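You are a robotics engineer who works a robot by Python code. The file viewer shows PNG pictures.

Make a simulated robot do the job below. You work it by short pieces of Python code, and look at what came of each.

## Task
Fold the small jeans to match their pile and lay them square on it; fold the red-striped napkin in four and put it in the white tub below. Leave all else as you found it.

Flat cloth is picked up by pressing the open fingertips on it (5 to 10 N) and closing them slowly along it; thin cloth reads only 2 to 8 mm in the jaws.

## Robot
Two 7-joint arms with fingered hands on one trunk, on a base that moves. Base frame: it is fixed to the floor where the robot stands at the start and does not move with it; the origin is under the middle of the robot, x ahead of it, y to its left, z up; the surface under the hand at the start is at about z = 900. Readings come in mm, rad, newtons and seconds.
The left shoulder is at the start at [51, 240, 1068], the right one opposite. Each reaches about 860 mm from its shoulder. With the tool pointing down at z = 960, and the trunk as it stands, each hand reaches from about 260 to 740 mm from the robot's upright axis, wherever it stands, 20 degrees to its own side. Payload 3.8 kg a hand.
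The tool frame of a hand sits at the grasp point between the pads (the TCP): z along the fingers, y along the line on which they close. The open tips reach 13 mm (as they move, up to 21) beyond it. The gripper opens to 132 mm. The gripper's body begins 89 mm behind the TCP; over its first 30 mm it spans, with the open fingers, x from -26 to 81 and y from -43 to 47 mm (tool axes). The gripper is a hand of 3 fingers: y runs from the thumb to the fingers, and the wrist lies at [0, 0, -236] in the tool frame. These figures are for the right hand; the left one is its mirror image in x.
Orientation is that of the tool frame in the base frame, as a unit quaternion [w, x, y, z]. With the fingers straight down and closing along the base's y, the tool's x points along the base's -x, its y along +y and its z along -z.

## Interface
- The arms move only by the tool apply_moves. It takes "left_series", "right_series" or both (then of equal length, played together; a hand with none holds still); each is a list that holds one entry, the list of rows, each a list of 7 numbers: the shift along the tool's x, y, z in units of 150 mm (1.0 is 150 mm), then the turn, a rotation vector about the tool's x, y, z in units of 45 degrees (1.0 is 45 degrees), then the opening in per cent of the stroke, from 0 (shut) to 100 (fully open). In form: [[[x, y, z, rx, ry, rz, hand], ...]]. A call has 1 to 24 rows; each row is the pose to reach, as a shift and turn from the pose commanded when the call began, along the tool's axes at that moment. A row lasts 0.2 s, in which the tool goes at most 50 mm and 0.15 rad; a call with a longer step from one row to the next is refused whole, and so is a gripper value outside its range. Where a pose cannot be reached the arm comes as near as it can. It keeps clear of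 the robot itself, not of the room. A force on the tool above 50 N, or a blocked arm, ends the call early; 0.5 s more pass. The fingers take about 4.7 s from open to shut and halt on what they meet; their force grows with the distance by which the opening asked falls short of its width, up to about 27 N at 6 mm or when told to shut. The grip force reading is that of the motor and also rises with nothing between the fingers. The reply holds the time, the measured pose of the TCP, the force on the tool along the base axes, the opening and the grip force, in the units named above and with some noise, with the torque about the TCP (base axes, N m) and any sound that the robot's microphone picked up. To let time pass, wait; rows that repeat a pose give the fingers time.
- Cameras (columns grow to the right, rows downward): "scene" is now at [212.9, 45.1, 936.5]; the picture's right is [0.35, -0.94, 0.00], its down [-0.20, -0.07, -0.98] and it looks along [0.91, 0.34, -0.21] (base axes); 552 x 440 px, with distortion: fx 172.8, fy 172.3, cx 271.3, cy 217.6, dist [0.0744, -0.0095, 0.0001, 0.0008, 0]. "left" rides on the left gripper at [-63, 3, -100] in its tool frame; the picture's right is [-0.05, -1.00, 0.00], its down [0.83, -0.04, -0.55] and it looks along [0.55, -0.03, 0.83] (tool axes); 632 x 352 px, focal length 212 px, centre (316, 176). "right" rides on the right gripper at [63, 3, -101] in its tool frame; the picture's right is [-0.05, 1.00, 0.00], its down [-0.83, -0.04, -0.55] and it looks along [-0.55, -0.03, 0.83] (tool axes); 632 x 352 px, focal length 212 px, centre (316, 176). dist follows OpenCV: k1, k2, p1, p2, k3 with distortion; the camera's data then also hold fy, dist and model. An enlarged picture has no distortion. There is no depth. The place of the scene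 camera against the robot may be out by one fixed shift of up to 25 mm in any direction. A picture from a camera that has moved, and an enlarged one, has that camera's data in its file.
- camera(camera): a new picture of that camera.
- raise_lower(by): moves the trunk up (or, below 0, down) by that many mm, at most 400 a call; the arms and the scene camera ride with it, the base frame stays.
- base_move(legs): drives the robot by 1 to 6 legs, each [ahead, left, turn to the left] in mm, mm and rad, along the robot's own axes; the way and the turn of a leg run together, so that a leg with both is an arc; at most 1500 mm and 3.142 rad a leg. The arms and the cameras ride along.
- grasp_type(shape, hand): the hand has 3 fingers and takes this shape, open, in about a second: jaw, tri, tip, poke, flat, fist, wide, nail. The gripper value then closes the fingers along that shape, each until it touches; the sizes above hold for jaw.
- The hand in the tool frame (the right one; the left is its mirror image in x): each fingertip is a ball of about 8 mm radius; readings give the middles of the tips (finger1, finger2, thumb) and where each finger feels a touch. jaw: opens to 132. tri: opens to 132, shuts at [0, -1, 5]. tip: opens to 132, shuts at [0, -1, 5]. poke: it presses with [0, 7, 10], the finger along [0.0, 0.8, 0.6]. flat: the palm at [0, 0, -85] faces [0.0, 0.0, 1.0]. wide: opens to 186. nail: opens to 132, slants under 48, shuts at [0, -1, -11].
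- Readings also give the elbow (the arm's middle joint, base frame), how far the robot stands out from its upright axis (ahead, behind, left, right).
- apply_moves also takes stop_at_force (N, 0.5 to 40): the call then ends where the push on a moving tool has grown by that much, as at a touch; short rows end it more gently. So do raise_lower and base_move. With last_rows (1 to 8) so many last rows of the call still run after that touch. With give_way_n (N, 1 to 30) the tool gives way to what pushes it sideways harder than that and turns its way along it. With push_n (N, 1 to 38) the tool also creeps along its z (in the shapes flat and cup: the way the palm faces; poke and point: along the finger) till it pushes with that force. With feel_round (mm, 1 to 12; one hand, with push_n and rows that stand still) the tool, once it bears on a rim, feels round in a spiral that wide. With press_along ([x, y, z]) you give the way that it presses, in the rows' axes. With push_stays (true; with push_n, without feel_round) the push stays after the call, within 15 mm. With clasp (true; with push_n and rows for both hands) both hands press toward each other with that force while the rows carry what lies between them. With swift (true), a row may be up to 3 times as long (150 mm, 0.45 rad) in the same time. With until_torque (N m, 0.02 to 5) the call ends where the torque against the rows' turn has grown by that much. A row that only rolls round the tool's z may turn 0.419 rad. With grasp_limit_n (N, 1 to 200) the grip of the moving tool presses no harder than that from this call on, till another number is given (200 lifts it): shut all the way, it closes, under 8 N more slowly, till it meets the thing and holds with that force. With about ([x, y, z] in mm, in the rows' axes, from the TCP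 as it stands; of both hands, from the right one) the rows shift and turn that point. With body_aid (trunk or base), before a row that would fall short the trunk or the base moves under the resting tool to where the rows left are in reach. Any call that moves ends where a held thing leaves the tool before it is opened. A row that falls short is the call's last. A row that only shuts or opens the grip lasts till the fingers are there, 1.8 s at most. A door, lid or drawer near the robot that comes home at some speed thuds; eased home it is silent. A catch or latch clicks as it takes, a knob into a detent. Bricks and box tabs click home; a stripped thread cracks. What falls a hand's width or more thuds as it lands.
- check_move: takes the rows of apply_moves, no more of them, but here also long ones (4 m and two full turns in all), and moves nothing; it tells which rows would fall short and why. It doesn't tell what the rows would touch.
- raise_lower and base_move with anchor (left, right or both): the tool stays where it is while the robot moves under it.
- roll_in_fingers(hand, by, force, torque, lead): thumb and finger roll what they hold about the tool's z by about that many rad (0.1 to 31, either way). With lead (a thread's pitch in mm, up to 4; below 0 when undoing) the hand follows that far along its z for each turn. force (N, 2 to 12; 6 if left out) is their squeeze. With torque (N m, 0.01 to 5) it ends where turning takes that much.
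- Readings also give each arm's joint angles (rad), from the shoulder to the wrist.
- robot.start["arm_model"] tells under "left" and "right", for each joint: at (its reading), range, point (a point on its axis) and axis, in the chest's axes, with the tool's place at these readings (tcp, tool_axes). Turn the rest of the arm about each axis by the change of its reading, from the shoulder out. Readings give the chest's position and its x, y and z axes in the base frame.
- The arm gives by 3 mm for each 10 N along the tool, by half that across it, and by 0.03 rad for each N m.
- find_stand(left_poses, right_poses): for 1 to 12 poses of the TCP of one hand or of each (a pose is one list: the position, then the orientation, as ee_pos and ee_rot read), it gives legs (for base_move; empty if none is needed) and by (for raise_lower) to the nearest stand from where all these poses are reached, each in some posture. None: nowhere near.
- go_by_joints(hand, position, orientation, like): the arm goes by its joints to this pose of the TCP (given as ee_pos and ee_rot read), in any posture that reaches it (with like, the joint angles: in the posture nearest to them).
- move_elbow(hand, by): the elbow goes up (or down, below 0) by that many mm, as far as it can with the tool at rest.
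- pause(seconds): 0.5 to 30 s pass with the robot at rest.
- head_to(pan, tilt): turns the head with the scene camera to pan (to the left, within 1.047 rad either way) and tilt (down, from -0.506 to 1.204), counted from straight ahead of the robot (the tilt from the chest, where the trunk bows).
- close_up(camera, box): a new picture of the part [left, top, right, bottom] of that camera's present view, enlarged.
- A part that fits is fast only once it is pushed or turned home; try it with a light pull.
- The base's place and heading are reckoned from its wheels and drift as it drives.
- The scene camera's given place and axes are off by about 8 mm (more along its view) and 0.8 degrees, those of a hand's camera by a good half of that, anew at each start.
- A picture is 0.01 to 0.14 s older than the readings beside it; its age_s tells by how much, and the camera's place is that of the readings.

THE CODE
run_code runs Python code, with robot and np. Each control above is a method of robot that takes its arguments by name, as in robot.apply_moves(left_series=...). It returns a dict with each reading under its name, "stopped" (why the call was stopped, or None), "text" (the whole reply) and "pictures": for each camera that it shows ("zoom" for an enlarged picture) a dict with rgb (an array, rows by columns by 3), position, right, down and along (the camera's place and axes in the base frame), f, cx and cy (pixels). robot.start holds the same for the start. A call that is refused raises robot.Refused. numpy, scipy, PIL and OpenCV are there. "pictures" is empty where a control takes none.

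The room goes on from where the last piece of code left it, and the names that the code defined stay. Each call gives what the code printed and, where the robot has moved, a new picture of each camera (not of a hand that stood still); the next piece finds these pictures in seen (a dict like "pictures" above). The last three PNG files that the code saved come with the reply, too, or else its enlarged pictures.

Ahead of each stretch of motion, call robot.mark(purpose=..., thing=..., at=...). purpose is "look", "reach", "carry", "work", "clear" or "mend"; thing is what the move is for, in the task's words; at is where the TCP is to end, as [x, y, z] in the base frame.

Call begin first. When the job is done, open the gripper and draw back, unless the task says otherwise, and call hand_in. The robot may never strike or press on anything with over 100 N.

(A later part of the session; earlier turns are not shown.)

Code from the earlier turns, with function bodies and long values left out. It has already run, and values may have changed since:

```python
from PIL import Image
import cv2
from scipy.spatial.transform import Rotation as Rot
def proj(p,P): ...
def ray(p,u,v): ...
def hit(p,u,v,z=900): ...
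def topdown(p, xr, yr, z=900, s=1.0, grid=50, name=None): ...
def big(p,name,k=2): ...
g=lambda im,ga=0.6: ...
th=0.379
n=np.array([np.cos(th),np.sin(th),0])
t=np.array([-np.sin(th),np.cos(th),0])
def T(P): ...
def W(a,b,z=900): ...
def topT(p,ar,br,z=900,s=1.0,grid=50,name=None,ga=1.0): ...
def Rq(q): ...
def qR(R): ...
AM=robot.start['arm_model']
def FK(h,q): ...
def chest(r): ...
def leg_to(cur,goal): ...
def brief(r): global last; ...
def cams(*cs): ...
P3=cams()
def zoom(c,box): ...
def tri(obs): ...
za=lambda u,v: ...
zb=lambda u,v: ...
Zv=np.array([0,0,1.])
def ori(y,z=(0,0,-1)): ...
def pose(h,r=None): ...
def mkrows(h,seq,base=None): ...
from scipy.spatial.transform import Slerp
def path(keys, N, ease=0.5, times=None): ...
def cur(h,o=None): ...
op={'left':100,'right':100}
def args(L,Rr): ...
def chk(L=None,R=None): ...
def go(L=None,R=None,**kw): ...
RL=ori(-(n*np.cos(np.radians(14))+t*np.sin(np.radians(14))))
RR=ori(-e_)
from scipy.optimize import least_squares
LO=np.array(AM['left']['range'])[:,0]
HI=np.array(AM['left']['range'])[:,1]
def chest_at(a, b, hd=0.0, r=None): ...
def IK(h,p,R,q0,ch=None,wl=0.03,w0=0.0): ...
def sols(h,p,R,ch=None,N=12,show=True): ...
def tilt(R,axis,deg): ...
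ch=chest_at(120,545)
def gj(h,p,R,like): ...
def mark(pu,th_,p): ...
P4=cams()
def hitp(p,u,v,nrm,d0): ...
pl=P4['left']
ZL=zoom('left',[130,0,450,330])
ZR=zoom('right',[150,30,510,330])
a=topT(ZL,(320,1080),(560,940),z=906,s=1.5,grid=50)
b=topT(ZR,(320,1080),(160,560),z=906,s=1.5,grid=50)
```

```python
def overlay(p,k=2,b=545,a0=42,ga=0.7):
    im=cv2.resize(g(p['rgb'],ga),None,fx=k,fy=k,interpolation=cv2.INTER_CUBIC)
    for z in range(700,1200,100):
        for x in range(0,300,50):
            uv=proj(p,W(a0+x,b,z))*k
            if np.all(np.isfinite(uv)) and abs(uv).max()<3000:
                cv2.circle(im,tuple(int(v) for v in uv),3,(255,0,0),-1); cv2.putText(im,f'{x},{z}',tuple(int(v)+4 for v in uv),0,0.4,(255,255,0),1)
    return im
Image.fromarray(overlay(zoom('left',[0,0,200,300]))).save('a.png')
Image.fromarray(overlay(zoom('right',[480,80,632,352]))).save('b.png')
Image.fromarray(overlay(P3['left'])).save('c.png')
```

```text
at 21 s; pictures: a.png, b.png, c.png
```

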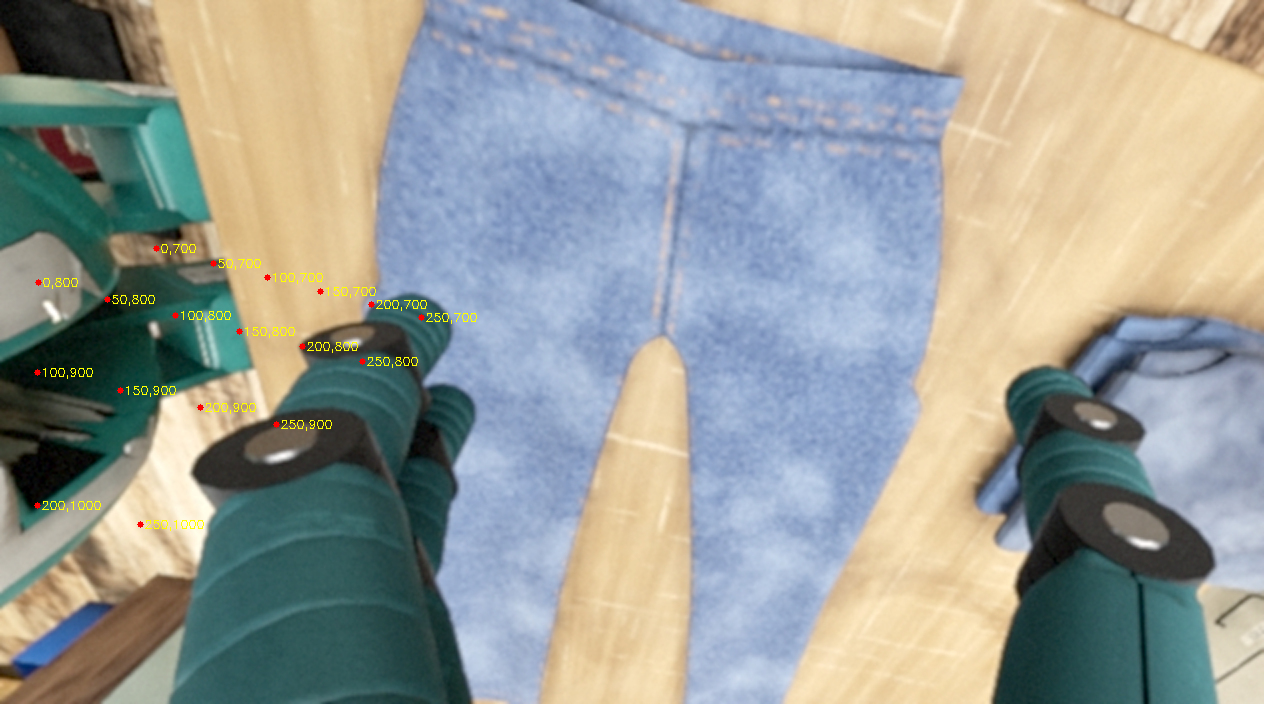

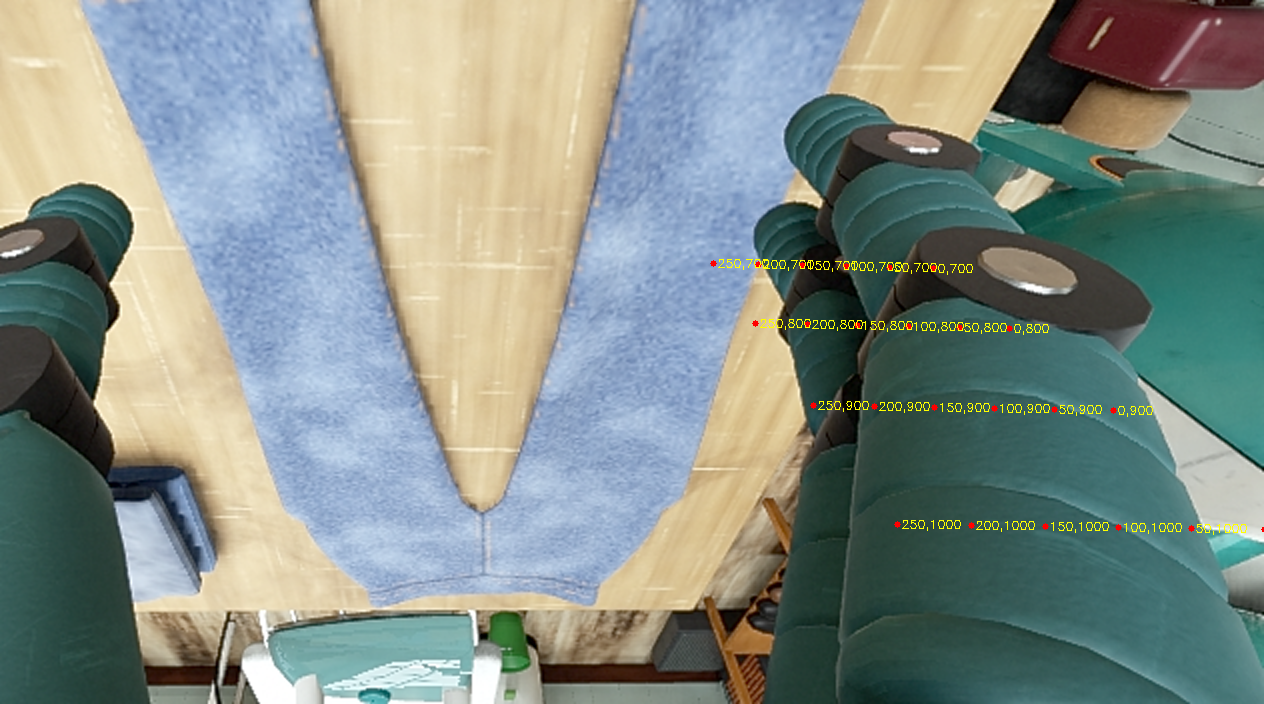

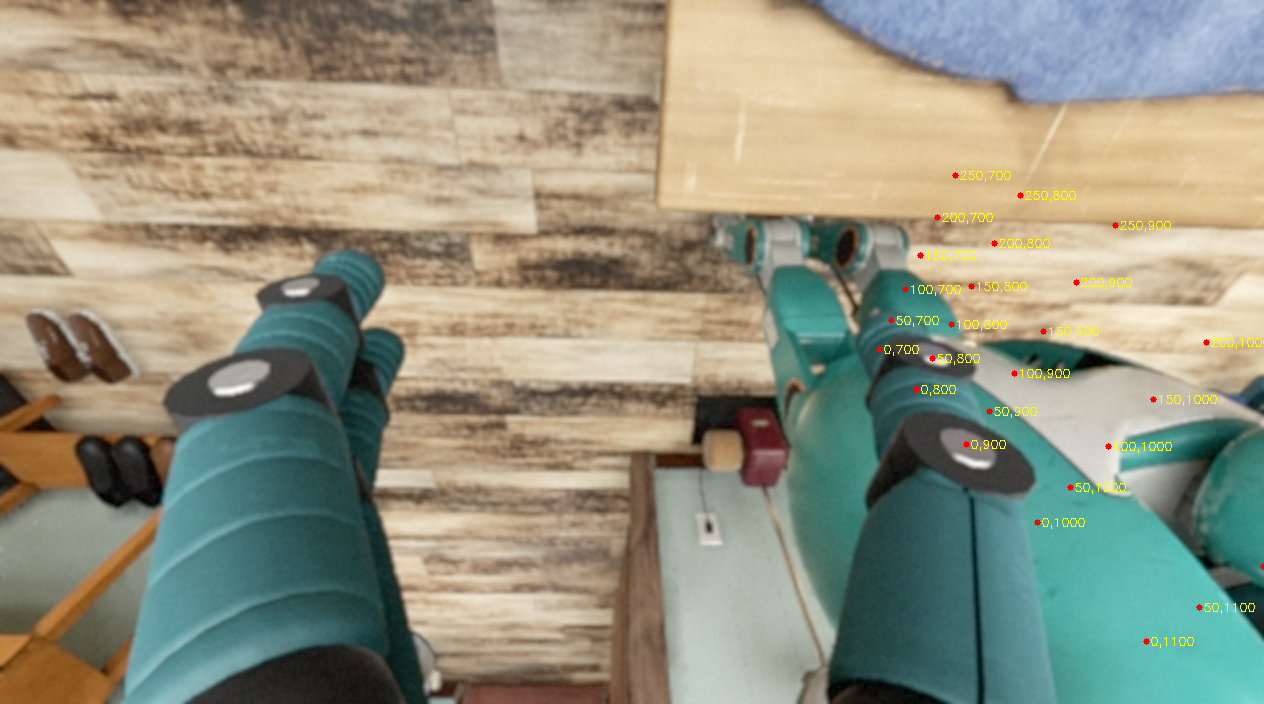

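```python
def dirn(deg): return n*np.cos(np.radians(deg))+t*np.sin(np.radians(deg))
def drive(a,b,hd_deg,**kw):
    G=W(a,b,0); lg=leg_to(last['robot x, y, heading'],(G[0],G[1],th+np.radians(hd_deg)))
    r=robot.base_move(legs=[lg],**kw); brief(r); return r
RL=ori(-dirn(20)); RR=ori(-dirn(5))
EL=W(700,795,0); ER=W(783,262,0)
GL=EL-11*dirn(20); GR=ER-11*dirn(5)
ch=chest_at(92,545,np.radians(7))
for h,G,Rh in(('left',GL,RL),('right',GR,RR)):
    q,ep,er,_=IK(h,G+915*Zv,Rh,np.array(last[h+'_joint angles']),ch); print(h,np.round(q,2),ep,er)
```

```text
left [ 1.65  0.54 -1.57  0.7  -1.32  1.39  0.69] 0.01072987764564673 5.0701171847507607e-05
right [ 1.55  0.61 -1.47  0.21 -1.36  1.46 -0.06] 3.884796692080608 0.010202007025519296
at 21 s; pictures: none, as the robot has not moved
```

```python
ch=chest_at(98,535,np.radians(9.5))
for h,G,Rh in(('left',GL,RL),('right',GR,RR)):
    q,ep,er,_=IK(h,G+915*Zv,Rh,np.array(last[h+'_joint angles']),ch); print(h,np.round(q,2),ep,er)
mark("reach","small jeans",GR+945*Zv)
r=drive(98,535,9.5)
L=path([cur('left'),(GL+948*Zv,RL,23)],18); R_=path([cur('right'),(GR+948*Zv,RR,23)],18)
chk(L,R_)
```

```text
left [ 1.65  0.49 -1.56  0.63 -1.32  1.41  0.64] 0.01746738779441534 6.96532217689484e-05
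right [ 1.53  0.81 -1.52  0.55 -1.32  1.42  0.12] 0.031074521739386428 0.00010687404308144764
t=23.1 stopped=None base=[-105.4, 532.3, 0.553] T[ 99. 534.] trunk=[-481.0, 1.0] out=[640.0, 280.0, 470.0, 470.0]
 left: T[ 588.4  865.3 1100.6] F[-0.1, 0.0, 0.0] w=131.8 gf=0.1 q=[1.983, 1.038, -1.669, 1.292, -1.145, 1.555, 0.848]
 right: T[ 694.5  347.7 1100.7] F[0.1, 0.1, 0.1] w=131.8 gf=0.1 q=[1.948, 1.051, -1.663, 1.162, -1.162, 1.588, 0.398]
every row is in reach
left fingertips at the last pose, as now bent (base frame): [[285.0, 950.0, 943.0], [301.0, 932.0, 943.0], [404.0, 1041.0, 943.0]]
right fingertips at the last pose, as now bent (base frame): [[560.0, 485.0, 943.0], [549.0, 506.0, 943.0], [688.0, 562.0, 944.0]]
at 23 s; pictures: scene, right, left
```

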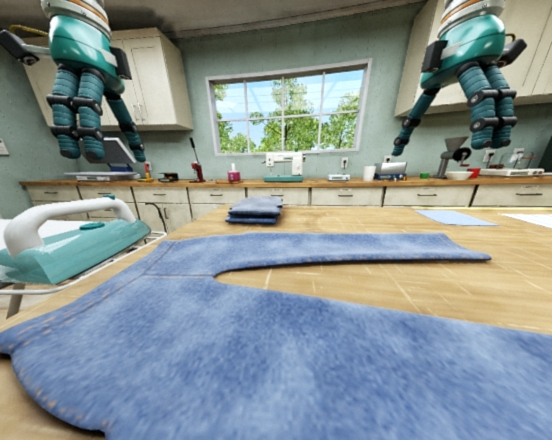

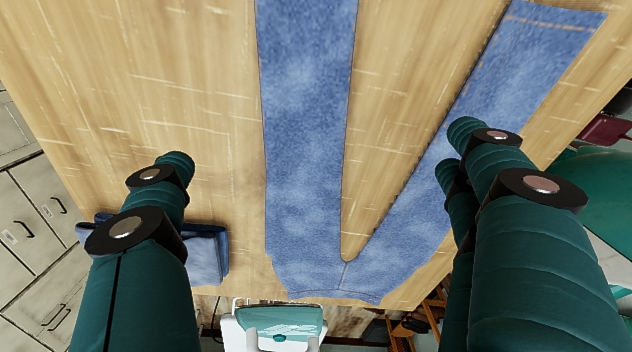

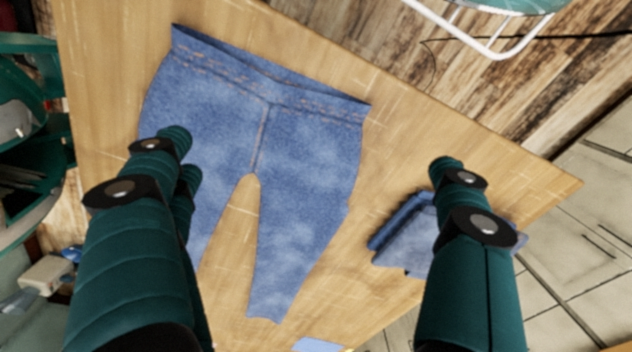

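```python
P5=dict(seen)
mark("reach","small jeans",GR+940*Zv)
L=path([cur('left'),(GL+942*Zv,RL,23)],18); R_=path([cur('right'),(GR+942*Zv,RR,23)],18)
r=go(L,R_); print(r['left_fingertips'],r['right_fingertips'])
P6=cams()
def tips(h,r=None):
    r=r or last; p,R=pose(h,r); return p+np.array(r[h+'_fingertips'])@R.T
def drawpts(im,pts,ar,br,s,rad=8,col=(255,0,0)):
    for P in pts:
        cv2.circle(im,(int((br[1]-P@t)*s),int((ar[1]-P@n)*s)),int(rad*s),col,1)
    return im
a=drawpts(topT(P6['left'],(600,800),(700,900),z=905,s=3,grid=20),tips('left'),(600,800),(700,900),3)
b=drawpts(topT(P6['right'],(660,860),(180,380),z=905,s=3,grid=20),tips('right'),(660,860),(180,380),3)
Image.fromarray(np.hstack([a,b])).save('a.png')
```

```text
t=27.2 stopped=None base=[-105.2, 532.3, 0.553] T[ 99. 533.] trunk=[-481.0, 1.0] out=[690.0, 280.0, 330.0, 470.0]
 left: T[690.6 791.7 942. ] F[-0.2, -0.2, 0.0] w=29.6 gf=0.0 q=[1.724, 0.496, -1.669, 0.632, -1.21, 1.414, 0.625]
 right: T[772.1 261.4 941.9] F[0.0, 0.2, 0.1] w=31.6 gf=0.1 q=[1.611, 0.831, -1.669, 0.567, -1.189, 1.426, 0.108]
 left joints allow a turn about the tool's z of: [3.665, -2.443] | right joints allow a turn about the tool's z of: [2.967, -3.142]
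[[-12.3, 22.8, 5.4], [12.1, 23.2, 5.8], [-0.8, -23.4, 4.1]] [[12.0, 22.9, 4.7], [-12.2, 23.1, 5.1], [-0.2, -23.2, 3.2]]
at 27 s; pictures: scene, right, left, a.png
```

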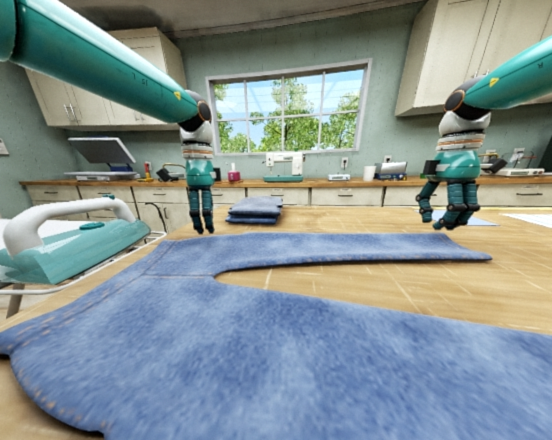

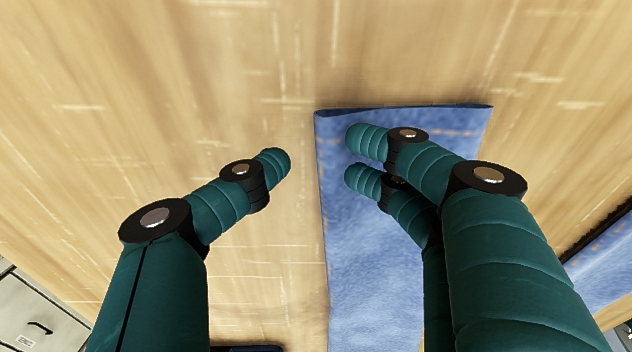

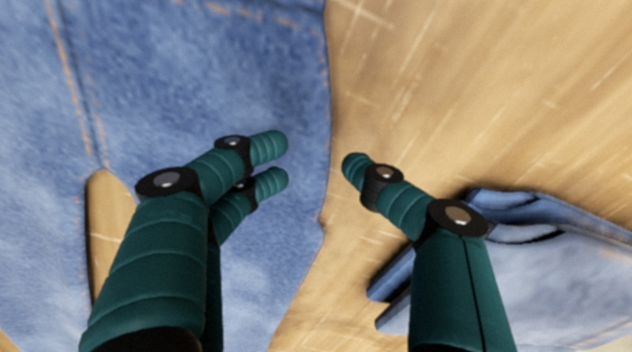

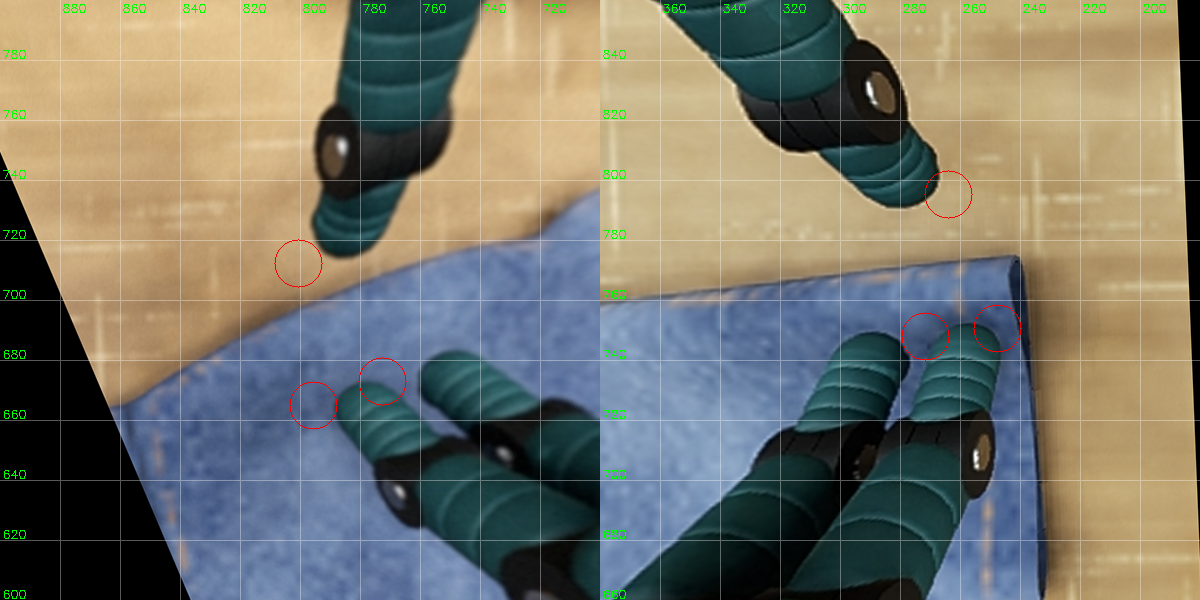

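```python
GL=W(688.5,791,0); GR=W(761,268,0)
RLg=tilt(RL,np.cross(Zv,dirn(20)),4.5); RRg=tilt(RR,np.cross(Zv,dirn(5)),4.5)
print(np.round(RLg[:,2]@np.array([n,t,Zv]).T,2))
L=path([cur('left'),(GL+924*Zv,RLg,23)],4); R_=path([cur('right'),(GR+924*Zv,RRg,23)],4)
chk(L,R_)
mark("reach","small jeans",GR+915*Zv)
r=go(L,R_)
def still(h,N,o=None): return [[0,0,0,0,0,0,op[h] if o is None else o]]*N
r=robot.apply_moves(left_series=[still('left',7)],right_series=[still('right',7)],push_n=6); brief(r)
print(r['text'])
print([T(x) for x in tips('left')],[T(x) for x in tips('right')])
```

```text
[-0.07 -0.03 -1.  ]
every row is in reach
left fingertips at the last pose, as now bent (base frame): [[321.0, 983.0, 920.0], [337.0, 965.0, 920.0], [364.0, 1005.0, 918.0]]
right fingertips at the last pose, as now bent (base frame): [[593.0, 510.0, 921.0], [582.0, 531.0, 921.0], [629.0, 541.0, 919.0]]
t=28.6 stopped=None base=[-105.2, 532.3, 0.553] T[ 99. 533.] trunk=[-481.0, 1.0] out=[690.0, 280.0, 310.0, 460.0]
 left: T[686.8 790.8 923.2] F[0.1, 0.0, 0.0] w=29.2 gf=0.0 q=[1.672, 0.255, -1.681, 0.131, -1.145, 1.552, 0.374]
 right: T[761.4 268.6 923.9] F[-0.1, 0.4, 0.1] w=30.4 gf=0.0 q=[1.581, 0.73, -1.67, 0.41, -1.175, 1.503, 0.056]
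 left joints allow a turn about the tool's z of: [3.316, -2.618] | right joints allow a turn about the tool's z of: [3.142, -2.967]
t=30.2 stopped=None base=[-105.2, 532.3, 0.553] T[ 99. 533.] trunk=[-481.0, 1.0] out=[690.0, 280.0, 310.0, 460.0]
 left: T[686.8 790.4 915.5] F[1.7, 0.3, 7.7] w=30.0 gf=0.0 q=[1.658, 0.246, -1.681, 0.124, -1.148, 1.534, 0.37]
 right: T[761.1 268.3 915.1] F[1.2, 0.2, 8.1] w=31.2 gf=0.0 q=[1.566, 0.728, -1.669, 0.415, -1.176, 1.48, 0.059]
 left joints allow a turn about the tool's z of: [3.491, -2.618] | right joints allow a turn about the tool's z of: [2.967, -2.967]
time: 30.2
left_ee_pos: [345.6, 988.4, 915.5]
left_ee_rot: [0.032, 0.912, -0.409, -0.014]
left_ft_force: [1.7, 0.3, 7.7]
left_mean force: [0.53, 0.04, 2.87]
left_moment: [0.14, -0.17, -0.01]
left_grip_width: 30.0
left_finger_force: 0.0
left_shape: jaw
left_fingertips: [[-12.3, 22.8, 5.4], [12.1, 23.2, 5.8], [-0.8, -23.4, 4.1]]
left_touch: [-, -, [3.5, -26.7, 14.5]]
left_joint angles: [1.658, 0.246, -1.681, 0.124, -1.148, 1.534, 0.37]
left_elbow: [90.0, 870.9, 1170.0]
right_ee_pos: [607.8, 530.9, 915.1]
right_ee_rot: [0.031, 0.849, -0.527, -0.017]
right_ft_force: [1.2, 0.2, 8.1]
right_mean force: [0.58, 0.2, 2.87]
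right_moment: [0.08, -0.13, 0.0]
right_grip_width: 31.2
right_finger_force: 0.0
right_shape: jaw
right_fingertips: [[12.0, 22.9, 4.7], [-12.2, 23.1, 5.1], [0.2, -24.1, 4.5]]
right_touch: [-, -, [0.8, -26.4, 13.3]]
right_joint angles: [1.566, 0.728, -1.669, 0.415, -1.176, 1.48, 0.059]
right_elbow: [353.1, 416.0, 1187.0]
left joints allow a turn about the tool's z of: [3.491, -2.618]
right joints allow a turn about the tool's z of: [2.967, -2.967]
trunk travel left (down, up): [-481.0, 1.0]
robot x, y, heading: [-105.2, 532.3, 0.553]
stands out: [690.0, 280.0, 310.0, 460.0]
chest position: [-123.0, 525.2, 1183.2]
chest axes: [[0.8475, 0.5166, -0.1219], [-0.5205, 0.8539, -0.0001], [0.104, 0.0636, 0.9925]]
head pan, tilt: [0.0, 0.298]
[array([661., 794., 912.]), array([669., 771., 911.]), array([708., 799., 910.])] [array([739., 254., 912.]), array([737., 279., 912.]), array([785., 270., 909.])]
at 30 s; pictures: scene, right, left
```

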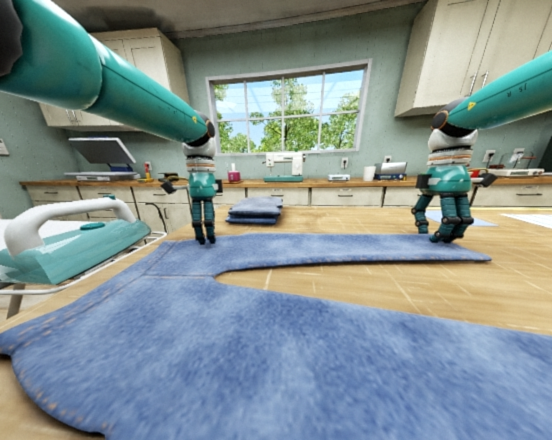

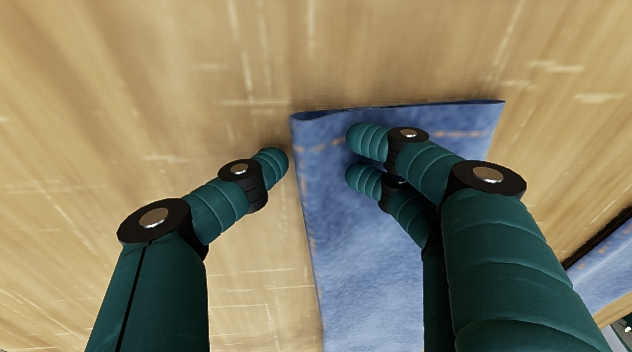

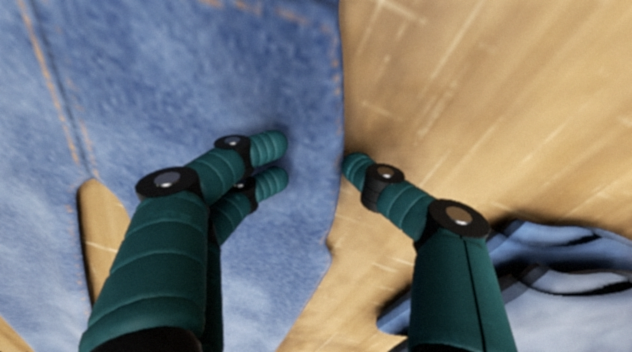

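```python
mark("work","small jeans",GR+915*Zv)
def closerows(o0,dy,dz=0,N=7):
    rows=[[0,dy*k/N/150,dz*k/N/150,0,0,0,o0*(1-k/N)] for k in range(1,N+1)]
    return rows+[rows[-1]]*3
r=robot.apply_moves(left_series=[closerows(23,11,1.5)],right_series=[closerows(23,11,1.5)],push_n=6); op.update(left=0,right=0); brief(r)
print(r['left_fingertips'],r['left_touch'] if 'left_touch' in r else None,r['right_fingertips'],r.get('right_touch'))
P7=cams()
a=zoom('left',[230,90,410,230])['rgb']; b=zoom('right',[230,90,410,230])['rgb']
Image.fromarray(np.hstack([a,b])).save('a.png')
```

```text
t=31.3 stopped=None base=[-105.2, 532.4, 0.553] T[ 99. 534.] trunk=[-481.0, 1.0] out=[680.0, 280.0, 310.0, 460.0]
 left: T[684.5 788.6 913.8] F[0.4, -0.5, 0.8] w=13.7 gf=6.3 q=[1.653, 0.194, -1.681, 0.017, -1.148, 1.56, 0.323]
 right: T[756.5 268.1 913.1] F[-0.4, 1.0, 0.2] w=13.3 gf=7.4 q=[1.569, 0.777, -1.672, 0.518, -1.182, 1.461, 0.108]
 left hand out of reach, approached as far as the arm can: row 3 (row 3: joint 4 at its end (1 is at the shoulder); short by 1.0 mm and 0.0 rad) | left joints allow a turn about the tool's z of: [3.142, -2.618] | right joints allow a turn about the tool's z of: [2.967, -3.142]
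[[-12.5, 8.0, 2.0], [12.7, 7.8, 2.6], [0.9, -4.9, -1.4]] None [[12.2, 8.2, 1.7], [-12.1, 7.8, 2.3], [0.1, -5.5, -1.8]] None
at 31 s; pictures: scene, right, left, a.png
```

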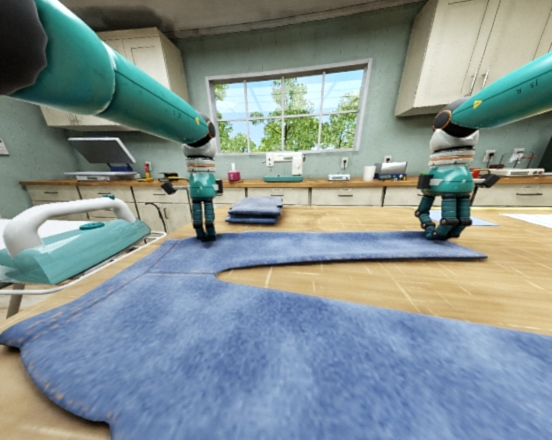

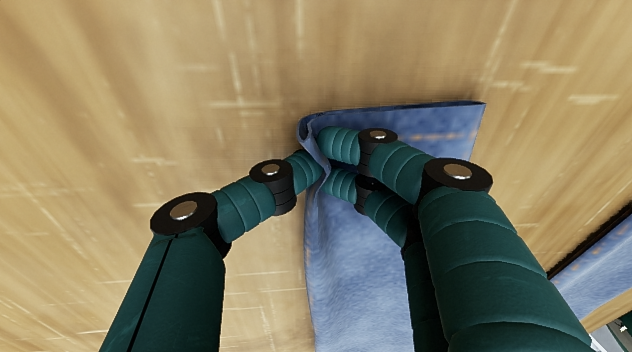

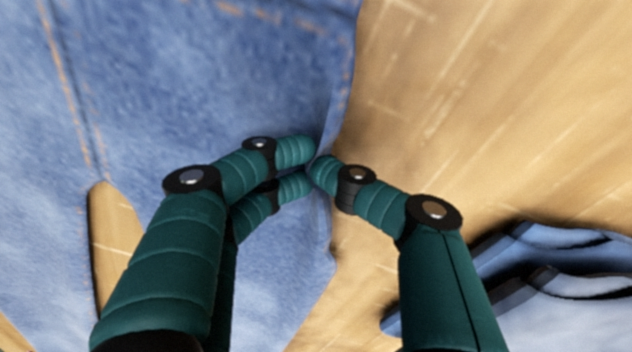

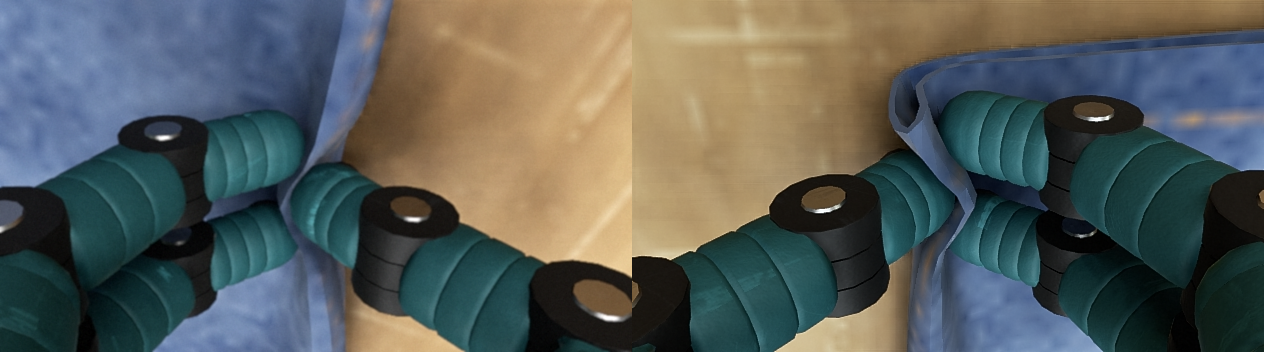

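```python
mark("work","small jeans",W(520,252,1032))
r=robot.apply_moves(left_series=[still('left',2,0)],right_series=[still('right',2,0)]); brief(r)
print(r['left_fingertips'],r['right_fingertips'])
RLa=ori(-dirn(7)); RRa=ori(-dirn(3))
def mid(Ra,Rb,u): return Slerp([0,1],Rot.from_matrix([Ra,Rb]))(u).as_matrix()
kl=[cur('left'),(W(672,789,950),mid(RLg,RLa,.25),0),(W(640,786,998),mid(RLg,RLa,.5),0),(W(592,783,1030),mid(RLg,RLa,.75),0),(W(540,779,1040),RLa,0)]
kr=[cur('right'),(W(742,268,958),mid(RRg,RRa,.25),0),(W(690,264,1015),mid(RRg,RRa,.5),0),(W(610,259,1045),mid(RRg,RRa,.75),0),(W(520,252,1035),RRa,0)]
print([round(np.linalg.norm(a[0]-b[0])) for a,b in zip(kl,kr)])
L=path(kl,16,times=[0,1,2,3,4]);R_=path(kr,16,times=[0,1,2,3,4])
chk(L,R_)
```

```text
t=32.5 stopped=None base=[-105.2, 532.3, 0.553] T[ 99. 533.] trunk=[-481.0, 1.0] out=[680.0, 280.0, 310.0, 460.0]
 left: T[683.8 788.4 913.9] F[-0.3, -1.2, 2.4] w=6.2 gf=26.6 q=[1.653, 0.194, -1.681, 0.019, -1.148, 1.562, 0.323]
 right: T[755.9 268.3 913.2] F[-0.9, 1.1, 1.7] w=5.9 gf=27.0 q=[1.569, 0.775, -1.672, 0.517, -1.18, 1.463, 0.106]
 left joints allow a turn about the tool's z of: [3.142, -2.618] | right joints allow a turn about the tool's z of: [2.967, -3.142]
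[[-12.1, 6.1, 3.3], [11.5, 5.9, 2.9], [0.4, -5.2, 1.1]] [[12.6, 6.2, 3.6], [-11.1, 6.2, 2.6], [0.0, -5.1, 1.0]]
[525, 526, 525, 525, 527]
left hand would fall short: row 2, 3, 4, 5, 6, 7, 8, 9, 10, 11, 12, 13, 14, 15, 16 (row 2: joint 4 at its end (1 is at the shoulder); short by 8.0 mm and 0.017 rad; another posture of the arm reaches the last pose; with body_aid the robot looks for a place from which the rows are in reach)
left fingertips at the last pose, as now bent (base frame): [[201.0, 931.0, 1036.0], [212.0, 910.0, 1036.0], [217.0, 926.0, 1038.0]]
right fingertips at the last pose, as now bent (base frame): [[389.0, 412.0, 1031.0], [379.0, 434.0, 1031.0], [394.0, 428.0, 1033.0]]
at 33 s; pictures: scene, right, left
```

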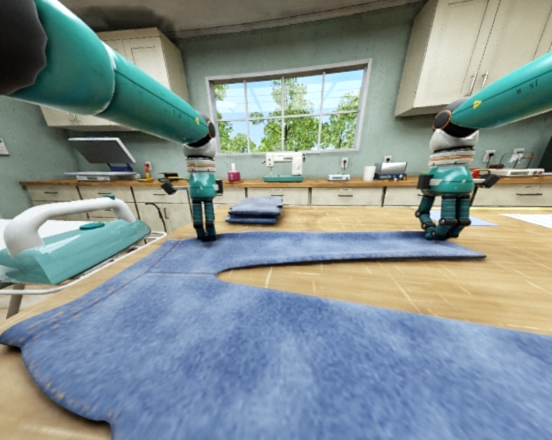

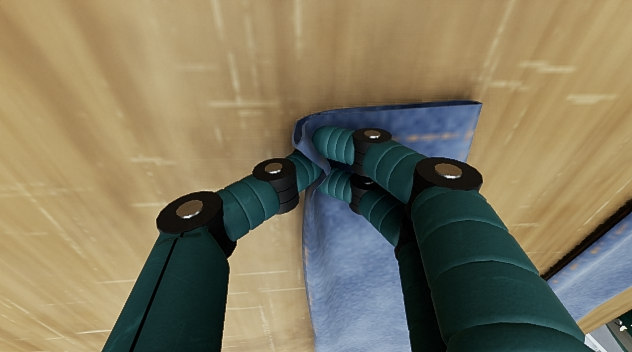

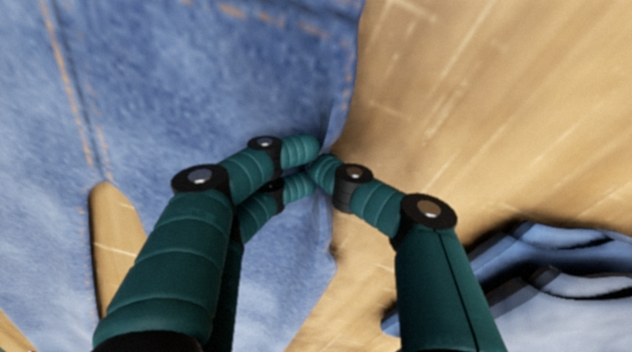

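```python
q=np.array(last['left_joint angles'])
for q4 in (0.02,0.1,0.2,0.25,0.3,0.4,0.5,0.6):
    qq=q.copy(); qq[3]=q4; p,R,pts,ax=FK('left',qq); w=p-236*R[:,2]
    print(q4,round(np.linalg.norm(w-pts[1]),1))
p0,R0=pose('left')
for name,k1 in [('up+out',(p0+3*n+12*Zv,R0,0)),('up+out2',(p0+6*n+12*Zv,R0,0)),('up',(p0+25*Zv,R0,0)),('up+out3',(p0+10*n+15*Zv,R0,0))]:
    L2=[k1]+path([k1]+kl[1:],15,times=[0,1,2,3,4]); print(name); chk(L2,None)
```

```text
0.02 620.5
0.1 622.1
0.2 622.7
0.25 622.5
0.3 621.8
0.4 619.3
0.5 615.3
0.6 609.7
up+out
left hand would fall short: row 3, 4, 5, 6, 7, 8, 9, 10, 11, 12, 13, 14, 15, 16 (row 3: joint 4 at its end (1 is at the shoulder); short by 6.0 mm and 0.017 rad; another posture of the arm reaches the last pose; with body_aid the robot looks for a place from which the rows are in reach)
left fingertips at the last pose, as now bent (base frame): [[201.0, 931.0, 1036.0], [212.0, 910.0, 1036.0], [217.0, 926.0, 1038.0]]
up+out2
every row is in reach
left fingertips at the last pose, as now bent (base frame): [[201.0, 931.0, 1036.0], [212.0, 910.0, 1036.0], [217.0, 926.0, 1038.0]]
up
left hand would fall short: row 2, 3, 4, 5, 6, 7, 8, 9, 10, 11, 12, 13, 14, 15, 16 (row 2: joint 4 at its end (1 is at the shoulder); short by 3.0 mm and 0.017 rad; another posture of the arm reaches the last pose; with body_aid the robot looks for a place from which the rows are in reach)
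left fingertips at the last pose, as now bent (base frame): [[201.0, 931.0, 1036.0], [212.0, 910.0, 1036.0], [217.0, 926.0, 1038.0]]
up+out3
left hand would fall short: row 1 (row 1: the arm is stretched; short by 7.0 mm and 0.0 rad; another posture of the arm reaches the last pose; with body_aid the robot looks for a place from which the rows are in reach)
left fingertips at the last pose, as now bent (base frame): [[201.0, 931.0, 1036.0], [212.0, 910.0, 1036.0], [217.0, 926.0, 1038.0]]
at 33 s; pictures: scene
```

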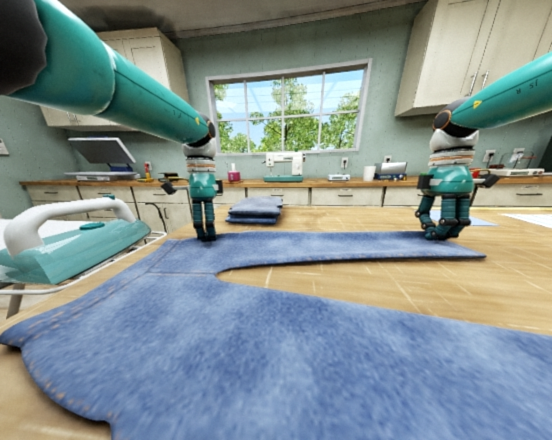

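```python
k1=(p0+6*n+12*Zv,R0,0); pr,Rr_=pose('right'); k1r=(pr+12*Zv,Rr_,0)
L=[k1]+path([k1]+kl[1:],15,times=[0,0.8,1.8,2.8,3.8]); R_=[k1r]+path([k1r]+kr[1:],15,times=[0,0.8,1.8,2.8,3.8])
res=robot.check_move(**args(L,R_)); print(res['text'])
if 'every row' in res['text']:
    r=go(L,R_)
    big(robot.camera(camera='scene')['pictures']['scene'],'a.png')
```

```text
every row is in reach
left fingertips at the last pose, as now bent (base frame): [[201.0, 931.0, 1036.0], [212.0, 910.0, 1036.0], [217.0, 926.0, 1038.0]]
right fingertips at the last pose, as now bent (base frame): [[389.0, 412.0, 1031.0], [379.0, 434.0, 1031.0], [394.0, 428.0, 1033.0]]
t=36.4 stopped=None base=[-105.2, 532.3, 0.553] T[ 99. 533.] trunk=[-481.0, 1.0] out=[530.0, 280.0, 470.0, 600.0]
 left: T[ 537.4  779.2 1038.9] F[0.9, -2.9, -0.6] w=5.9 gf=27.1 q=[1.939, 1.033, -1.655, 1.67, -1.204, 1.388, 0.913]
 right: T[ 519.1  252.1 1034.2] F[-0.9, 3.1, -0.3] w=4.7 gf=26.9 q=[1.869, 1.674, -1.674, 2.07, -1.278, 1.419, 0.833]
 left joints allow a turn about the tool's z of: [3.84, -2.443] | right joints allow a turn about the tool's z of: [2.094, -3.84]
at 36 s; pictures: scene, right, left, a.png
```

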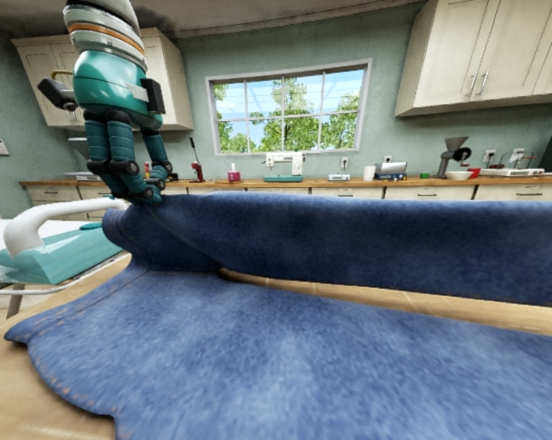

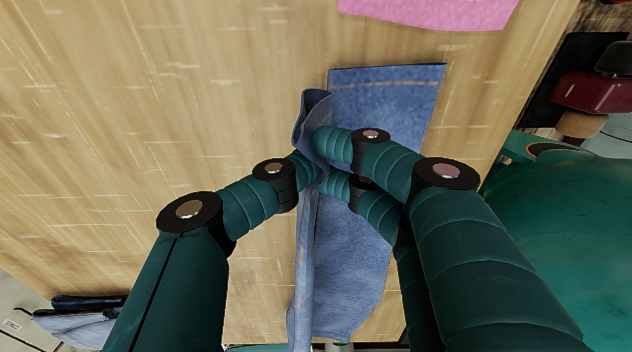

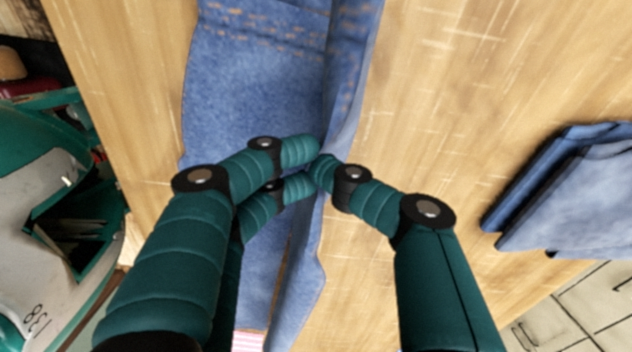

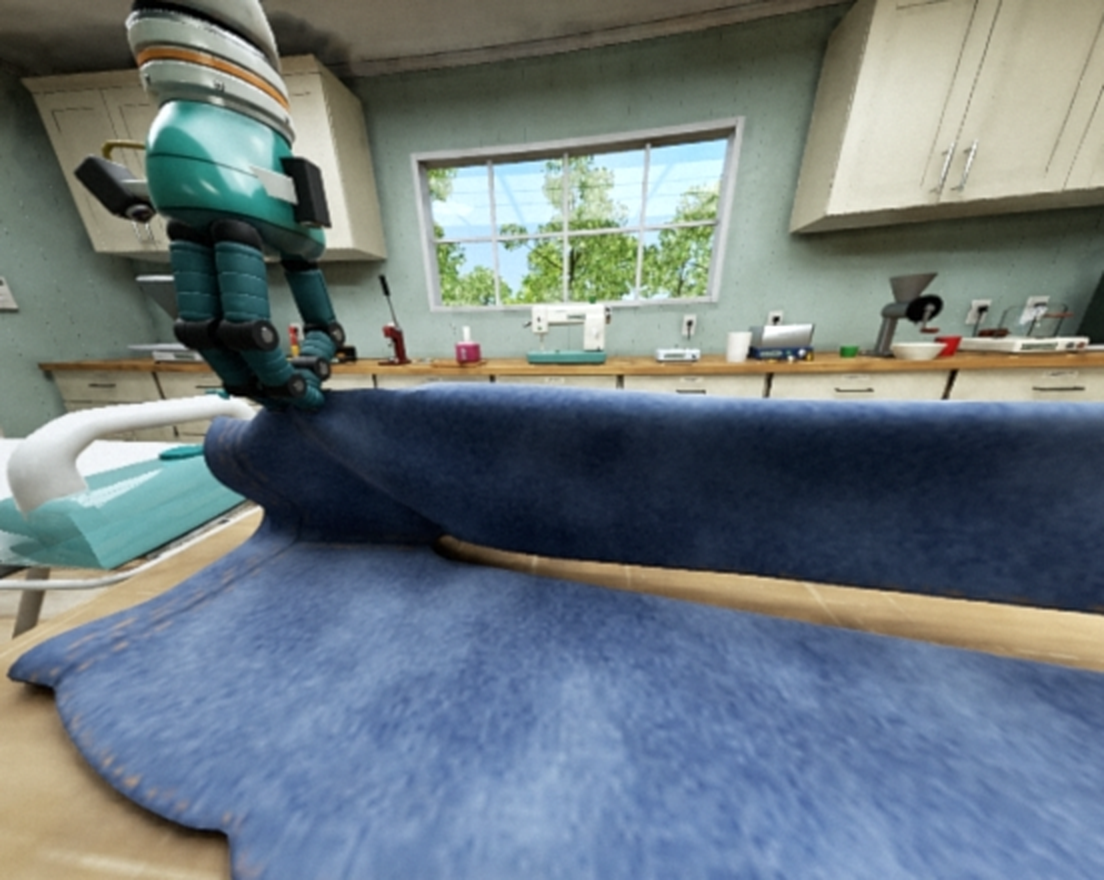

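```python
P8=cams()
a=topT(P8['left'],(320,620),(560,920),z=906,s=1.6,grid=20); b=topT(P8['right'],(320,620),(160,560),z=908,s=1.6,grid=20)
Image.fromarray(np.hstack([a,b])).save('a.png')
for base in [(0,515,4.6),(-30,515,4.6),(-60,515,4.6)]:
    ch=chest_at(base[0],base[1],np.radians(base[2])); print(base)
    for h,P,Rh in(('left',W(540,779,1040),RLa),('right',W(520,252,1035),RRa),('left',W(395,768,928),tilt(ori(-dirn(-8)),np.cross(Zv,dirn(-8)),-40)),('right',W(400,240,928),tilt(ori(-dirn(2)),t,-40))):
        q,ep,er,_=IK(h,P,Rh,np.array(last[h+'_joint angles']),ch); print('  ',h,np.round(q,2),round(ep,1),round(er,3))
```

```text
(0, 515, 4.6)
   left [ 1.88  0.94 -1.66  1.24 -1.19  1.46  0.68] 0.0 0.0
   right [ 1.82  1.25 -1.62  1.55 -1.25  1.45  0.65] 0.0 0.0
   left [ 0.71  1.3  -0.8   2.47 -2.5   1.25  1.16] 0.1 0.0
   right [ 2.09  1.47 -2.57  2.51 -2.84  0.92  2.02] 12.0 0.017
(-30, 515, 4.6)
   left [ 1.87  0.83 -1.67  1.03 -1.18  1.49  0.57] 0.0 0.0
   right [ 1.82  1.17 -1.64  1.39 -1.24  1.46  0.57] 0.0 0.0
   left [ 0.89  1.31 -0.97  2.38 -2.47  1.17  1.19] 0.1 0.0
   right [ 0.43  1.38 -0.52  2.46 -2.51  1.31  1.23] 0.1 0.0
(-60, 515, 4.6)
   left [ 1.85  0.7  -1.66  0.75 -1.17  1.54  0.44] 0.0 0.0
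   right [ 1.82  1.08 -1.66  1.21 -1.22  1.48  0.48] 0.0 0.0
   left [ 0.92  1.26 -0.96  2.27 -2.43  1.15  1.13] 0.0 0.0
   right [ 0.61  1.42 -0.7   2.37 -2.48  1.23  1.25] 0.1 0.0
at 37 s; pictures: a.png
```

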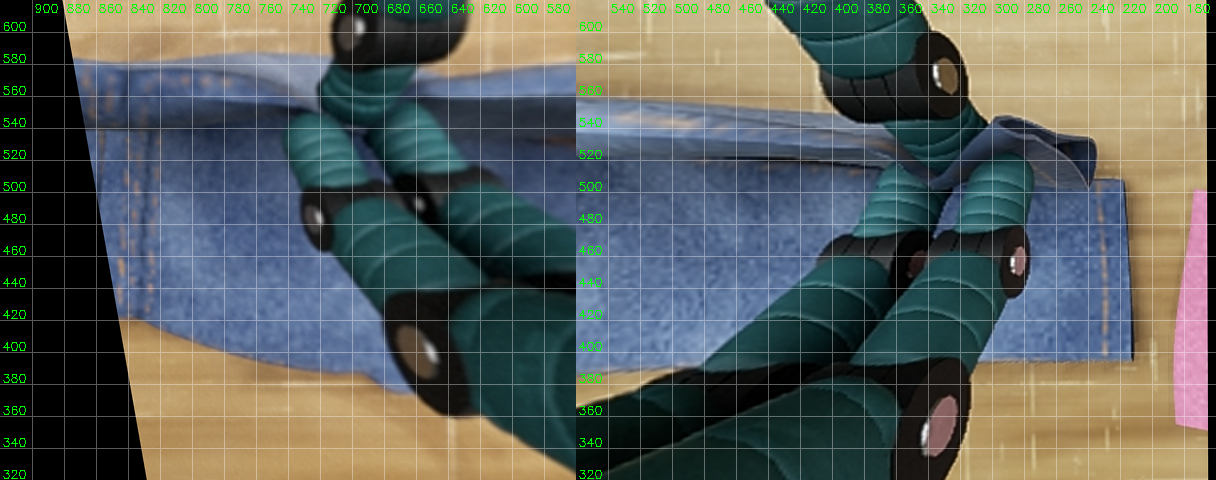

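```python
mark("work","small jeans",W(408,241,927))
r=drive(-35,515,4.6,anchor='both')
def Rt(yaw,tl): return tilt(ori(-dirn(yaw)),np.cross(Zv,dirn(yaw)),-tl)
kl=[cur('left'),(W(503,776,1030),Rt(3,9),0),(W(462,773,1008),Rt(-1,18),0),(W(428,770,972),Rt(-5,27),0),(W(410,768,928),Rt(-8,35),0)]
kr=[cur('right'),(W(498,248,1014),Rt(3,9),0),(W(462,245,998),Rt(2,18),0),(W(428,243,968),Rt(2,27),0),(W(408,241,927),Rt(2,35),0)]
print([round(np.linalg.norm(a[0]-b[0])) for a,b in zip(kl,kr)])
L=path(kl,14,times=[0,1,2,3,4]);R_=path(kr,14,times=[0,1,2,3,4])
def safe(L=None,R=None,**kw):
    res=robot.check_move(**args(L,R))
    if 'every row' in res['text']: return go(L,R,**kw)
    print('NOT MOVED',res['text'])
r=safe(L,R_)
big(robot.camera(camera='scene')['pictures']['scene'],'a.png')
```

```text
t=40.4 stopped=None base=[-223.5, 470.6, 0.444] T[-34. 520.] trunk=[-481.0, 0.0] out=[650.0, 280.0, 420.0, 510.0]
 left: T[ 543.7  775.7 1038.2] F[0.5, -2.3, -0.7] w=5.9 gf=27.1 q=[1.848, 0.82, -1.642, 0.995, -1.19, 1.508, 0.557]
 right: T[ 521.7  248.6 1033.7] F[-0.7, 2.2, -0.4] w=4.7 gf=26.9 q=[1.815, 1.157, -1.639, 1.36, -1.236, 1.464, 0.552]
[528, 528, 528, 527, 527]
t=43.5 stopped=None base=[-223.5, 470.6, 0.444] T[-34. 520.] trunk=[-481.0, 0.0] out=[480.0, 280.0, 560.0, 600.0]
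 left: T[409.4 768.  927.9] F[0.4, -1.4, 0.7] w=5.1 gf=27.0 q=[1.613, 1.361, -1.766, 2.295, -2.37, 0.909, 1.433]
 right: T[407.9 241.6 927.3] F[-1.1, 1.6, 0.1] w=4.7 gf=27.3 q=[1.545, 1.597, -1.782, 2.407, -2.431, 0.958, 1.548]
 left joints allow a turn about the tool's z of: [5.061, -1.745] | right joints allow a turn about the tool's z of: [1.571, -4.887]
at 44 s; pictures: scene, right, left, a.png
```

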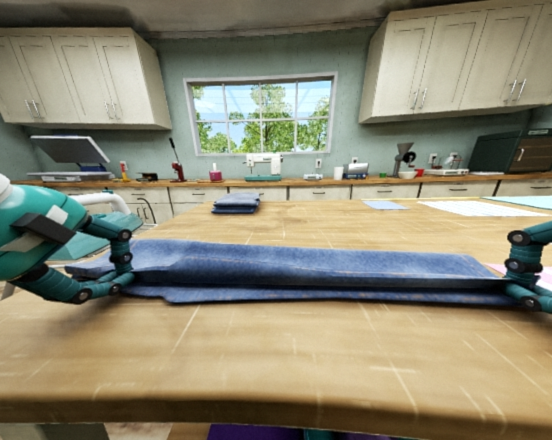

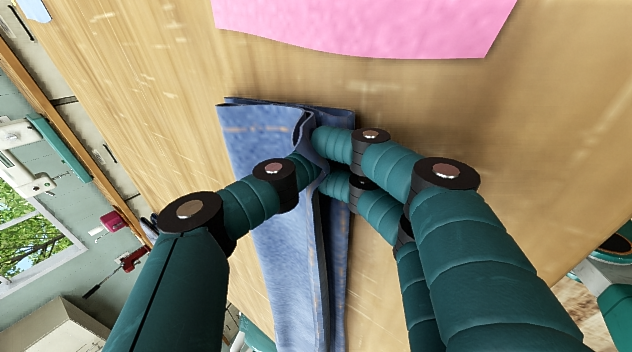

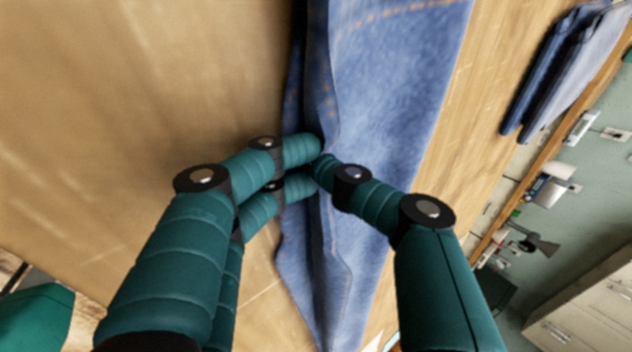

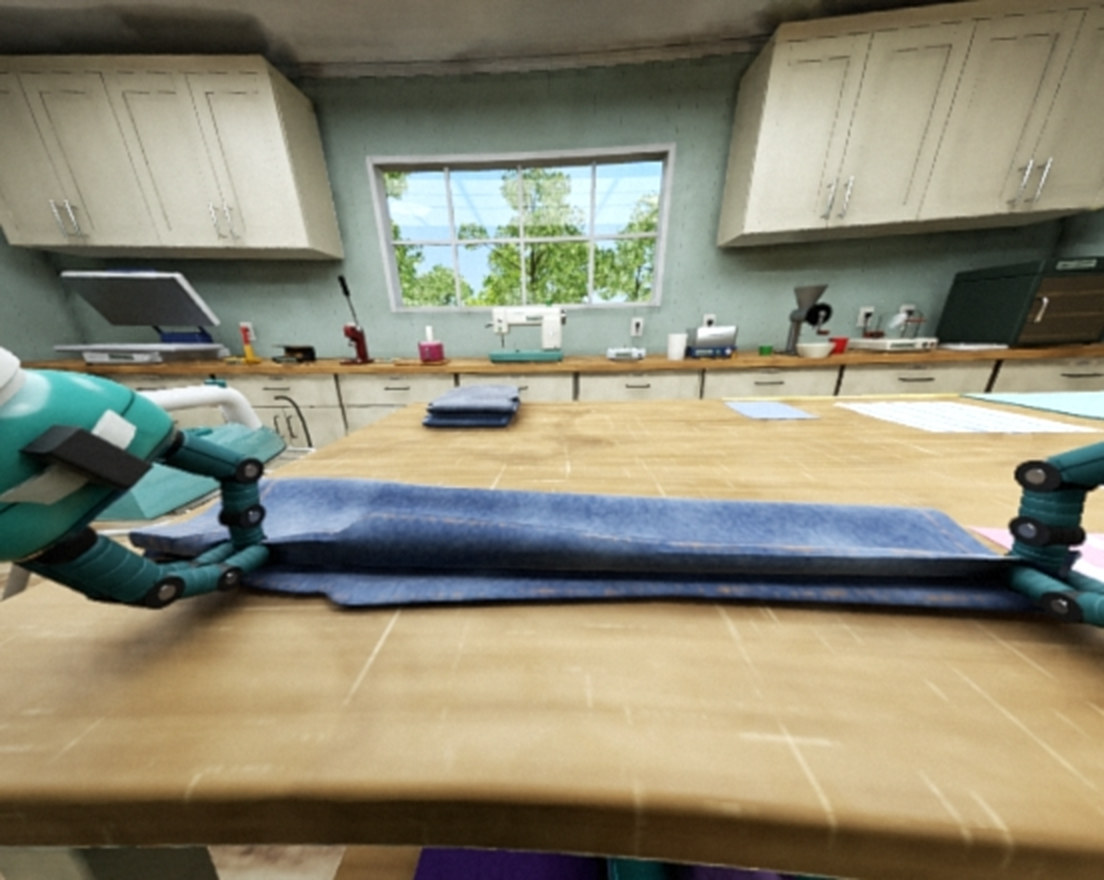

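```python
Image.fromarray(g(zoom('scene',[50,210,300,330])['rgb'],0.8)).resize((1104,886),Image.LANCZOS).save('a.png')
big(zoom('left',[230,130,450,352]),'b.png')
big(zoom('right',[200,80,420,352]),'c.png')
```

```text
at 44 s; pictures: a.png, b.png, c.png
```

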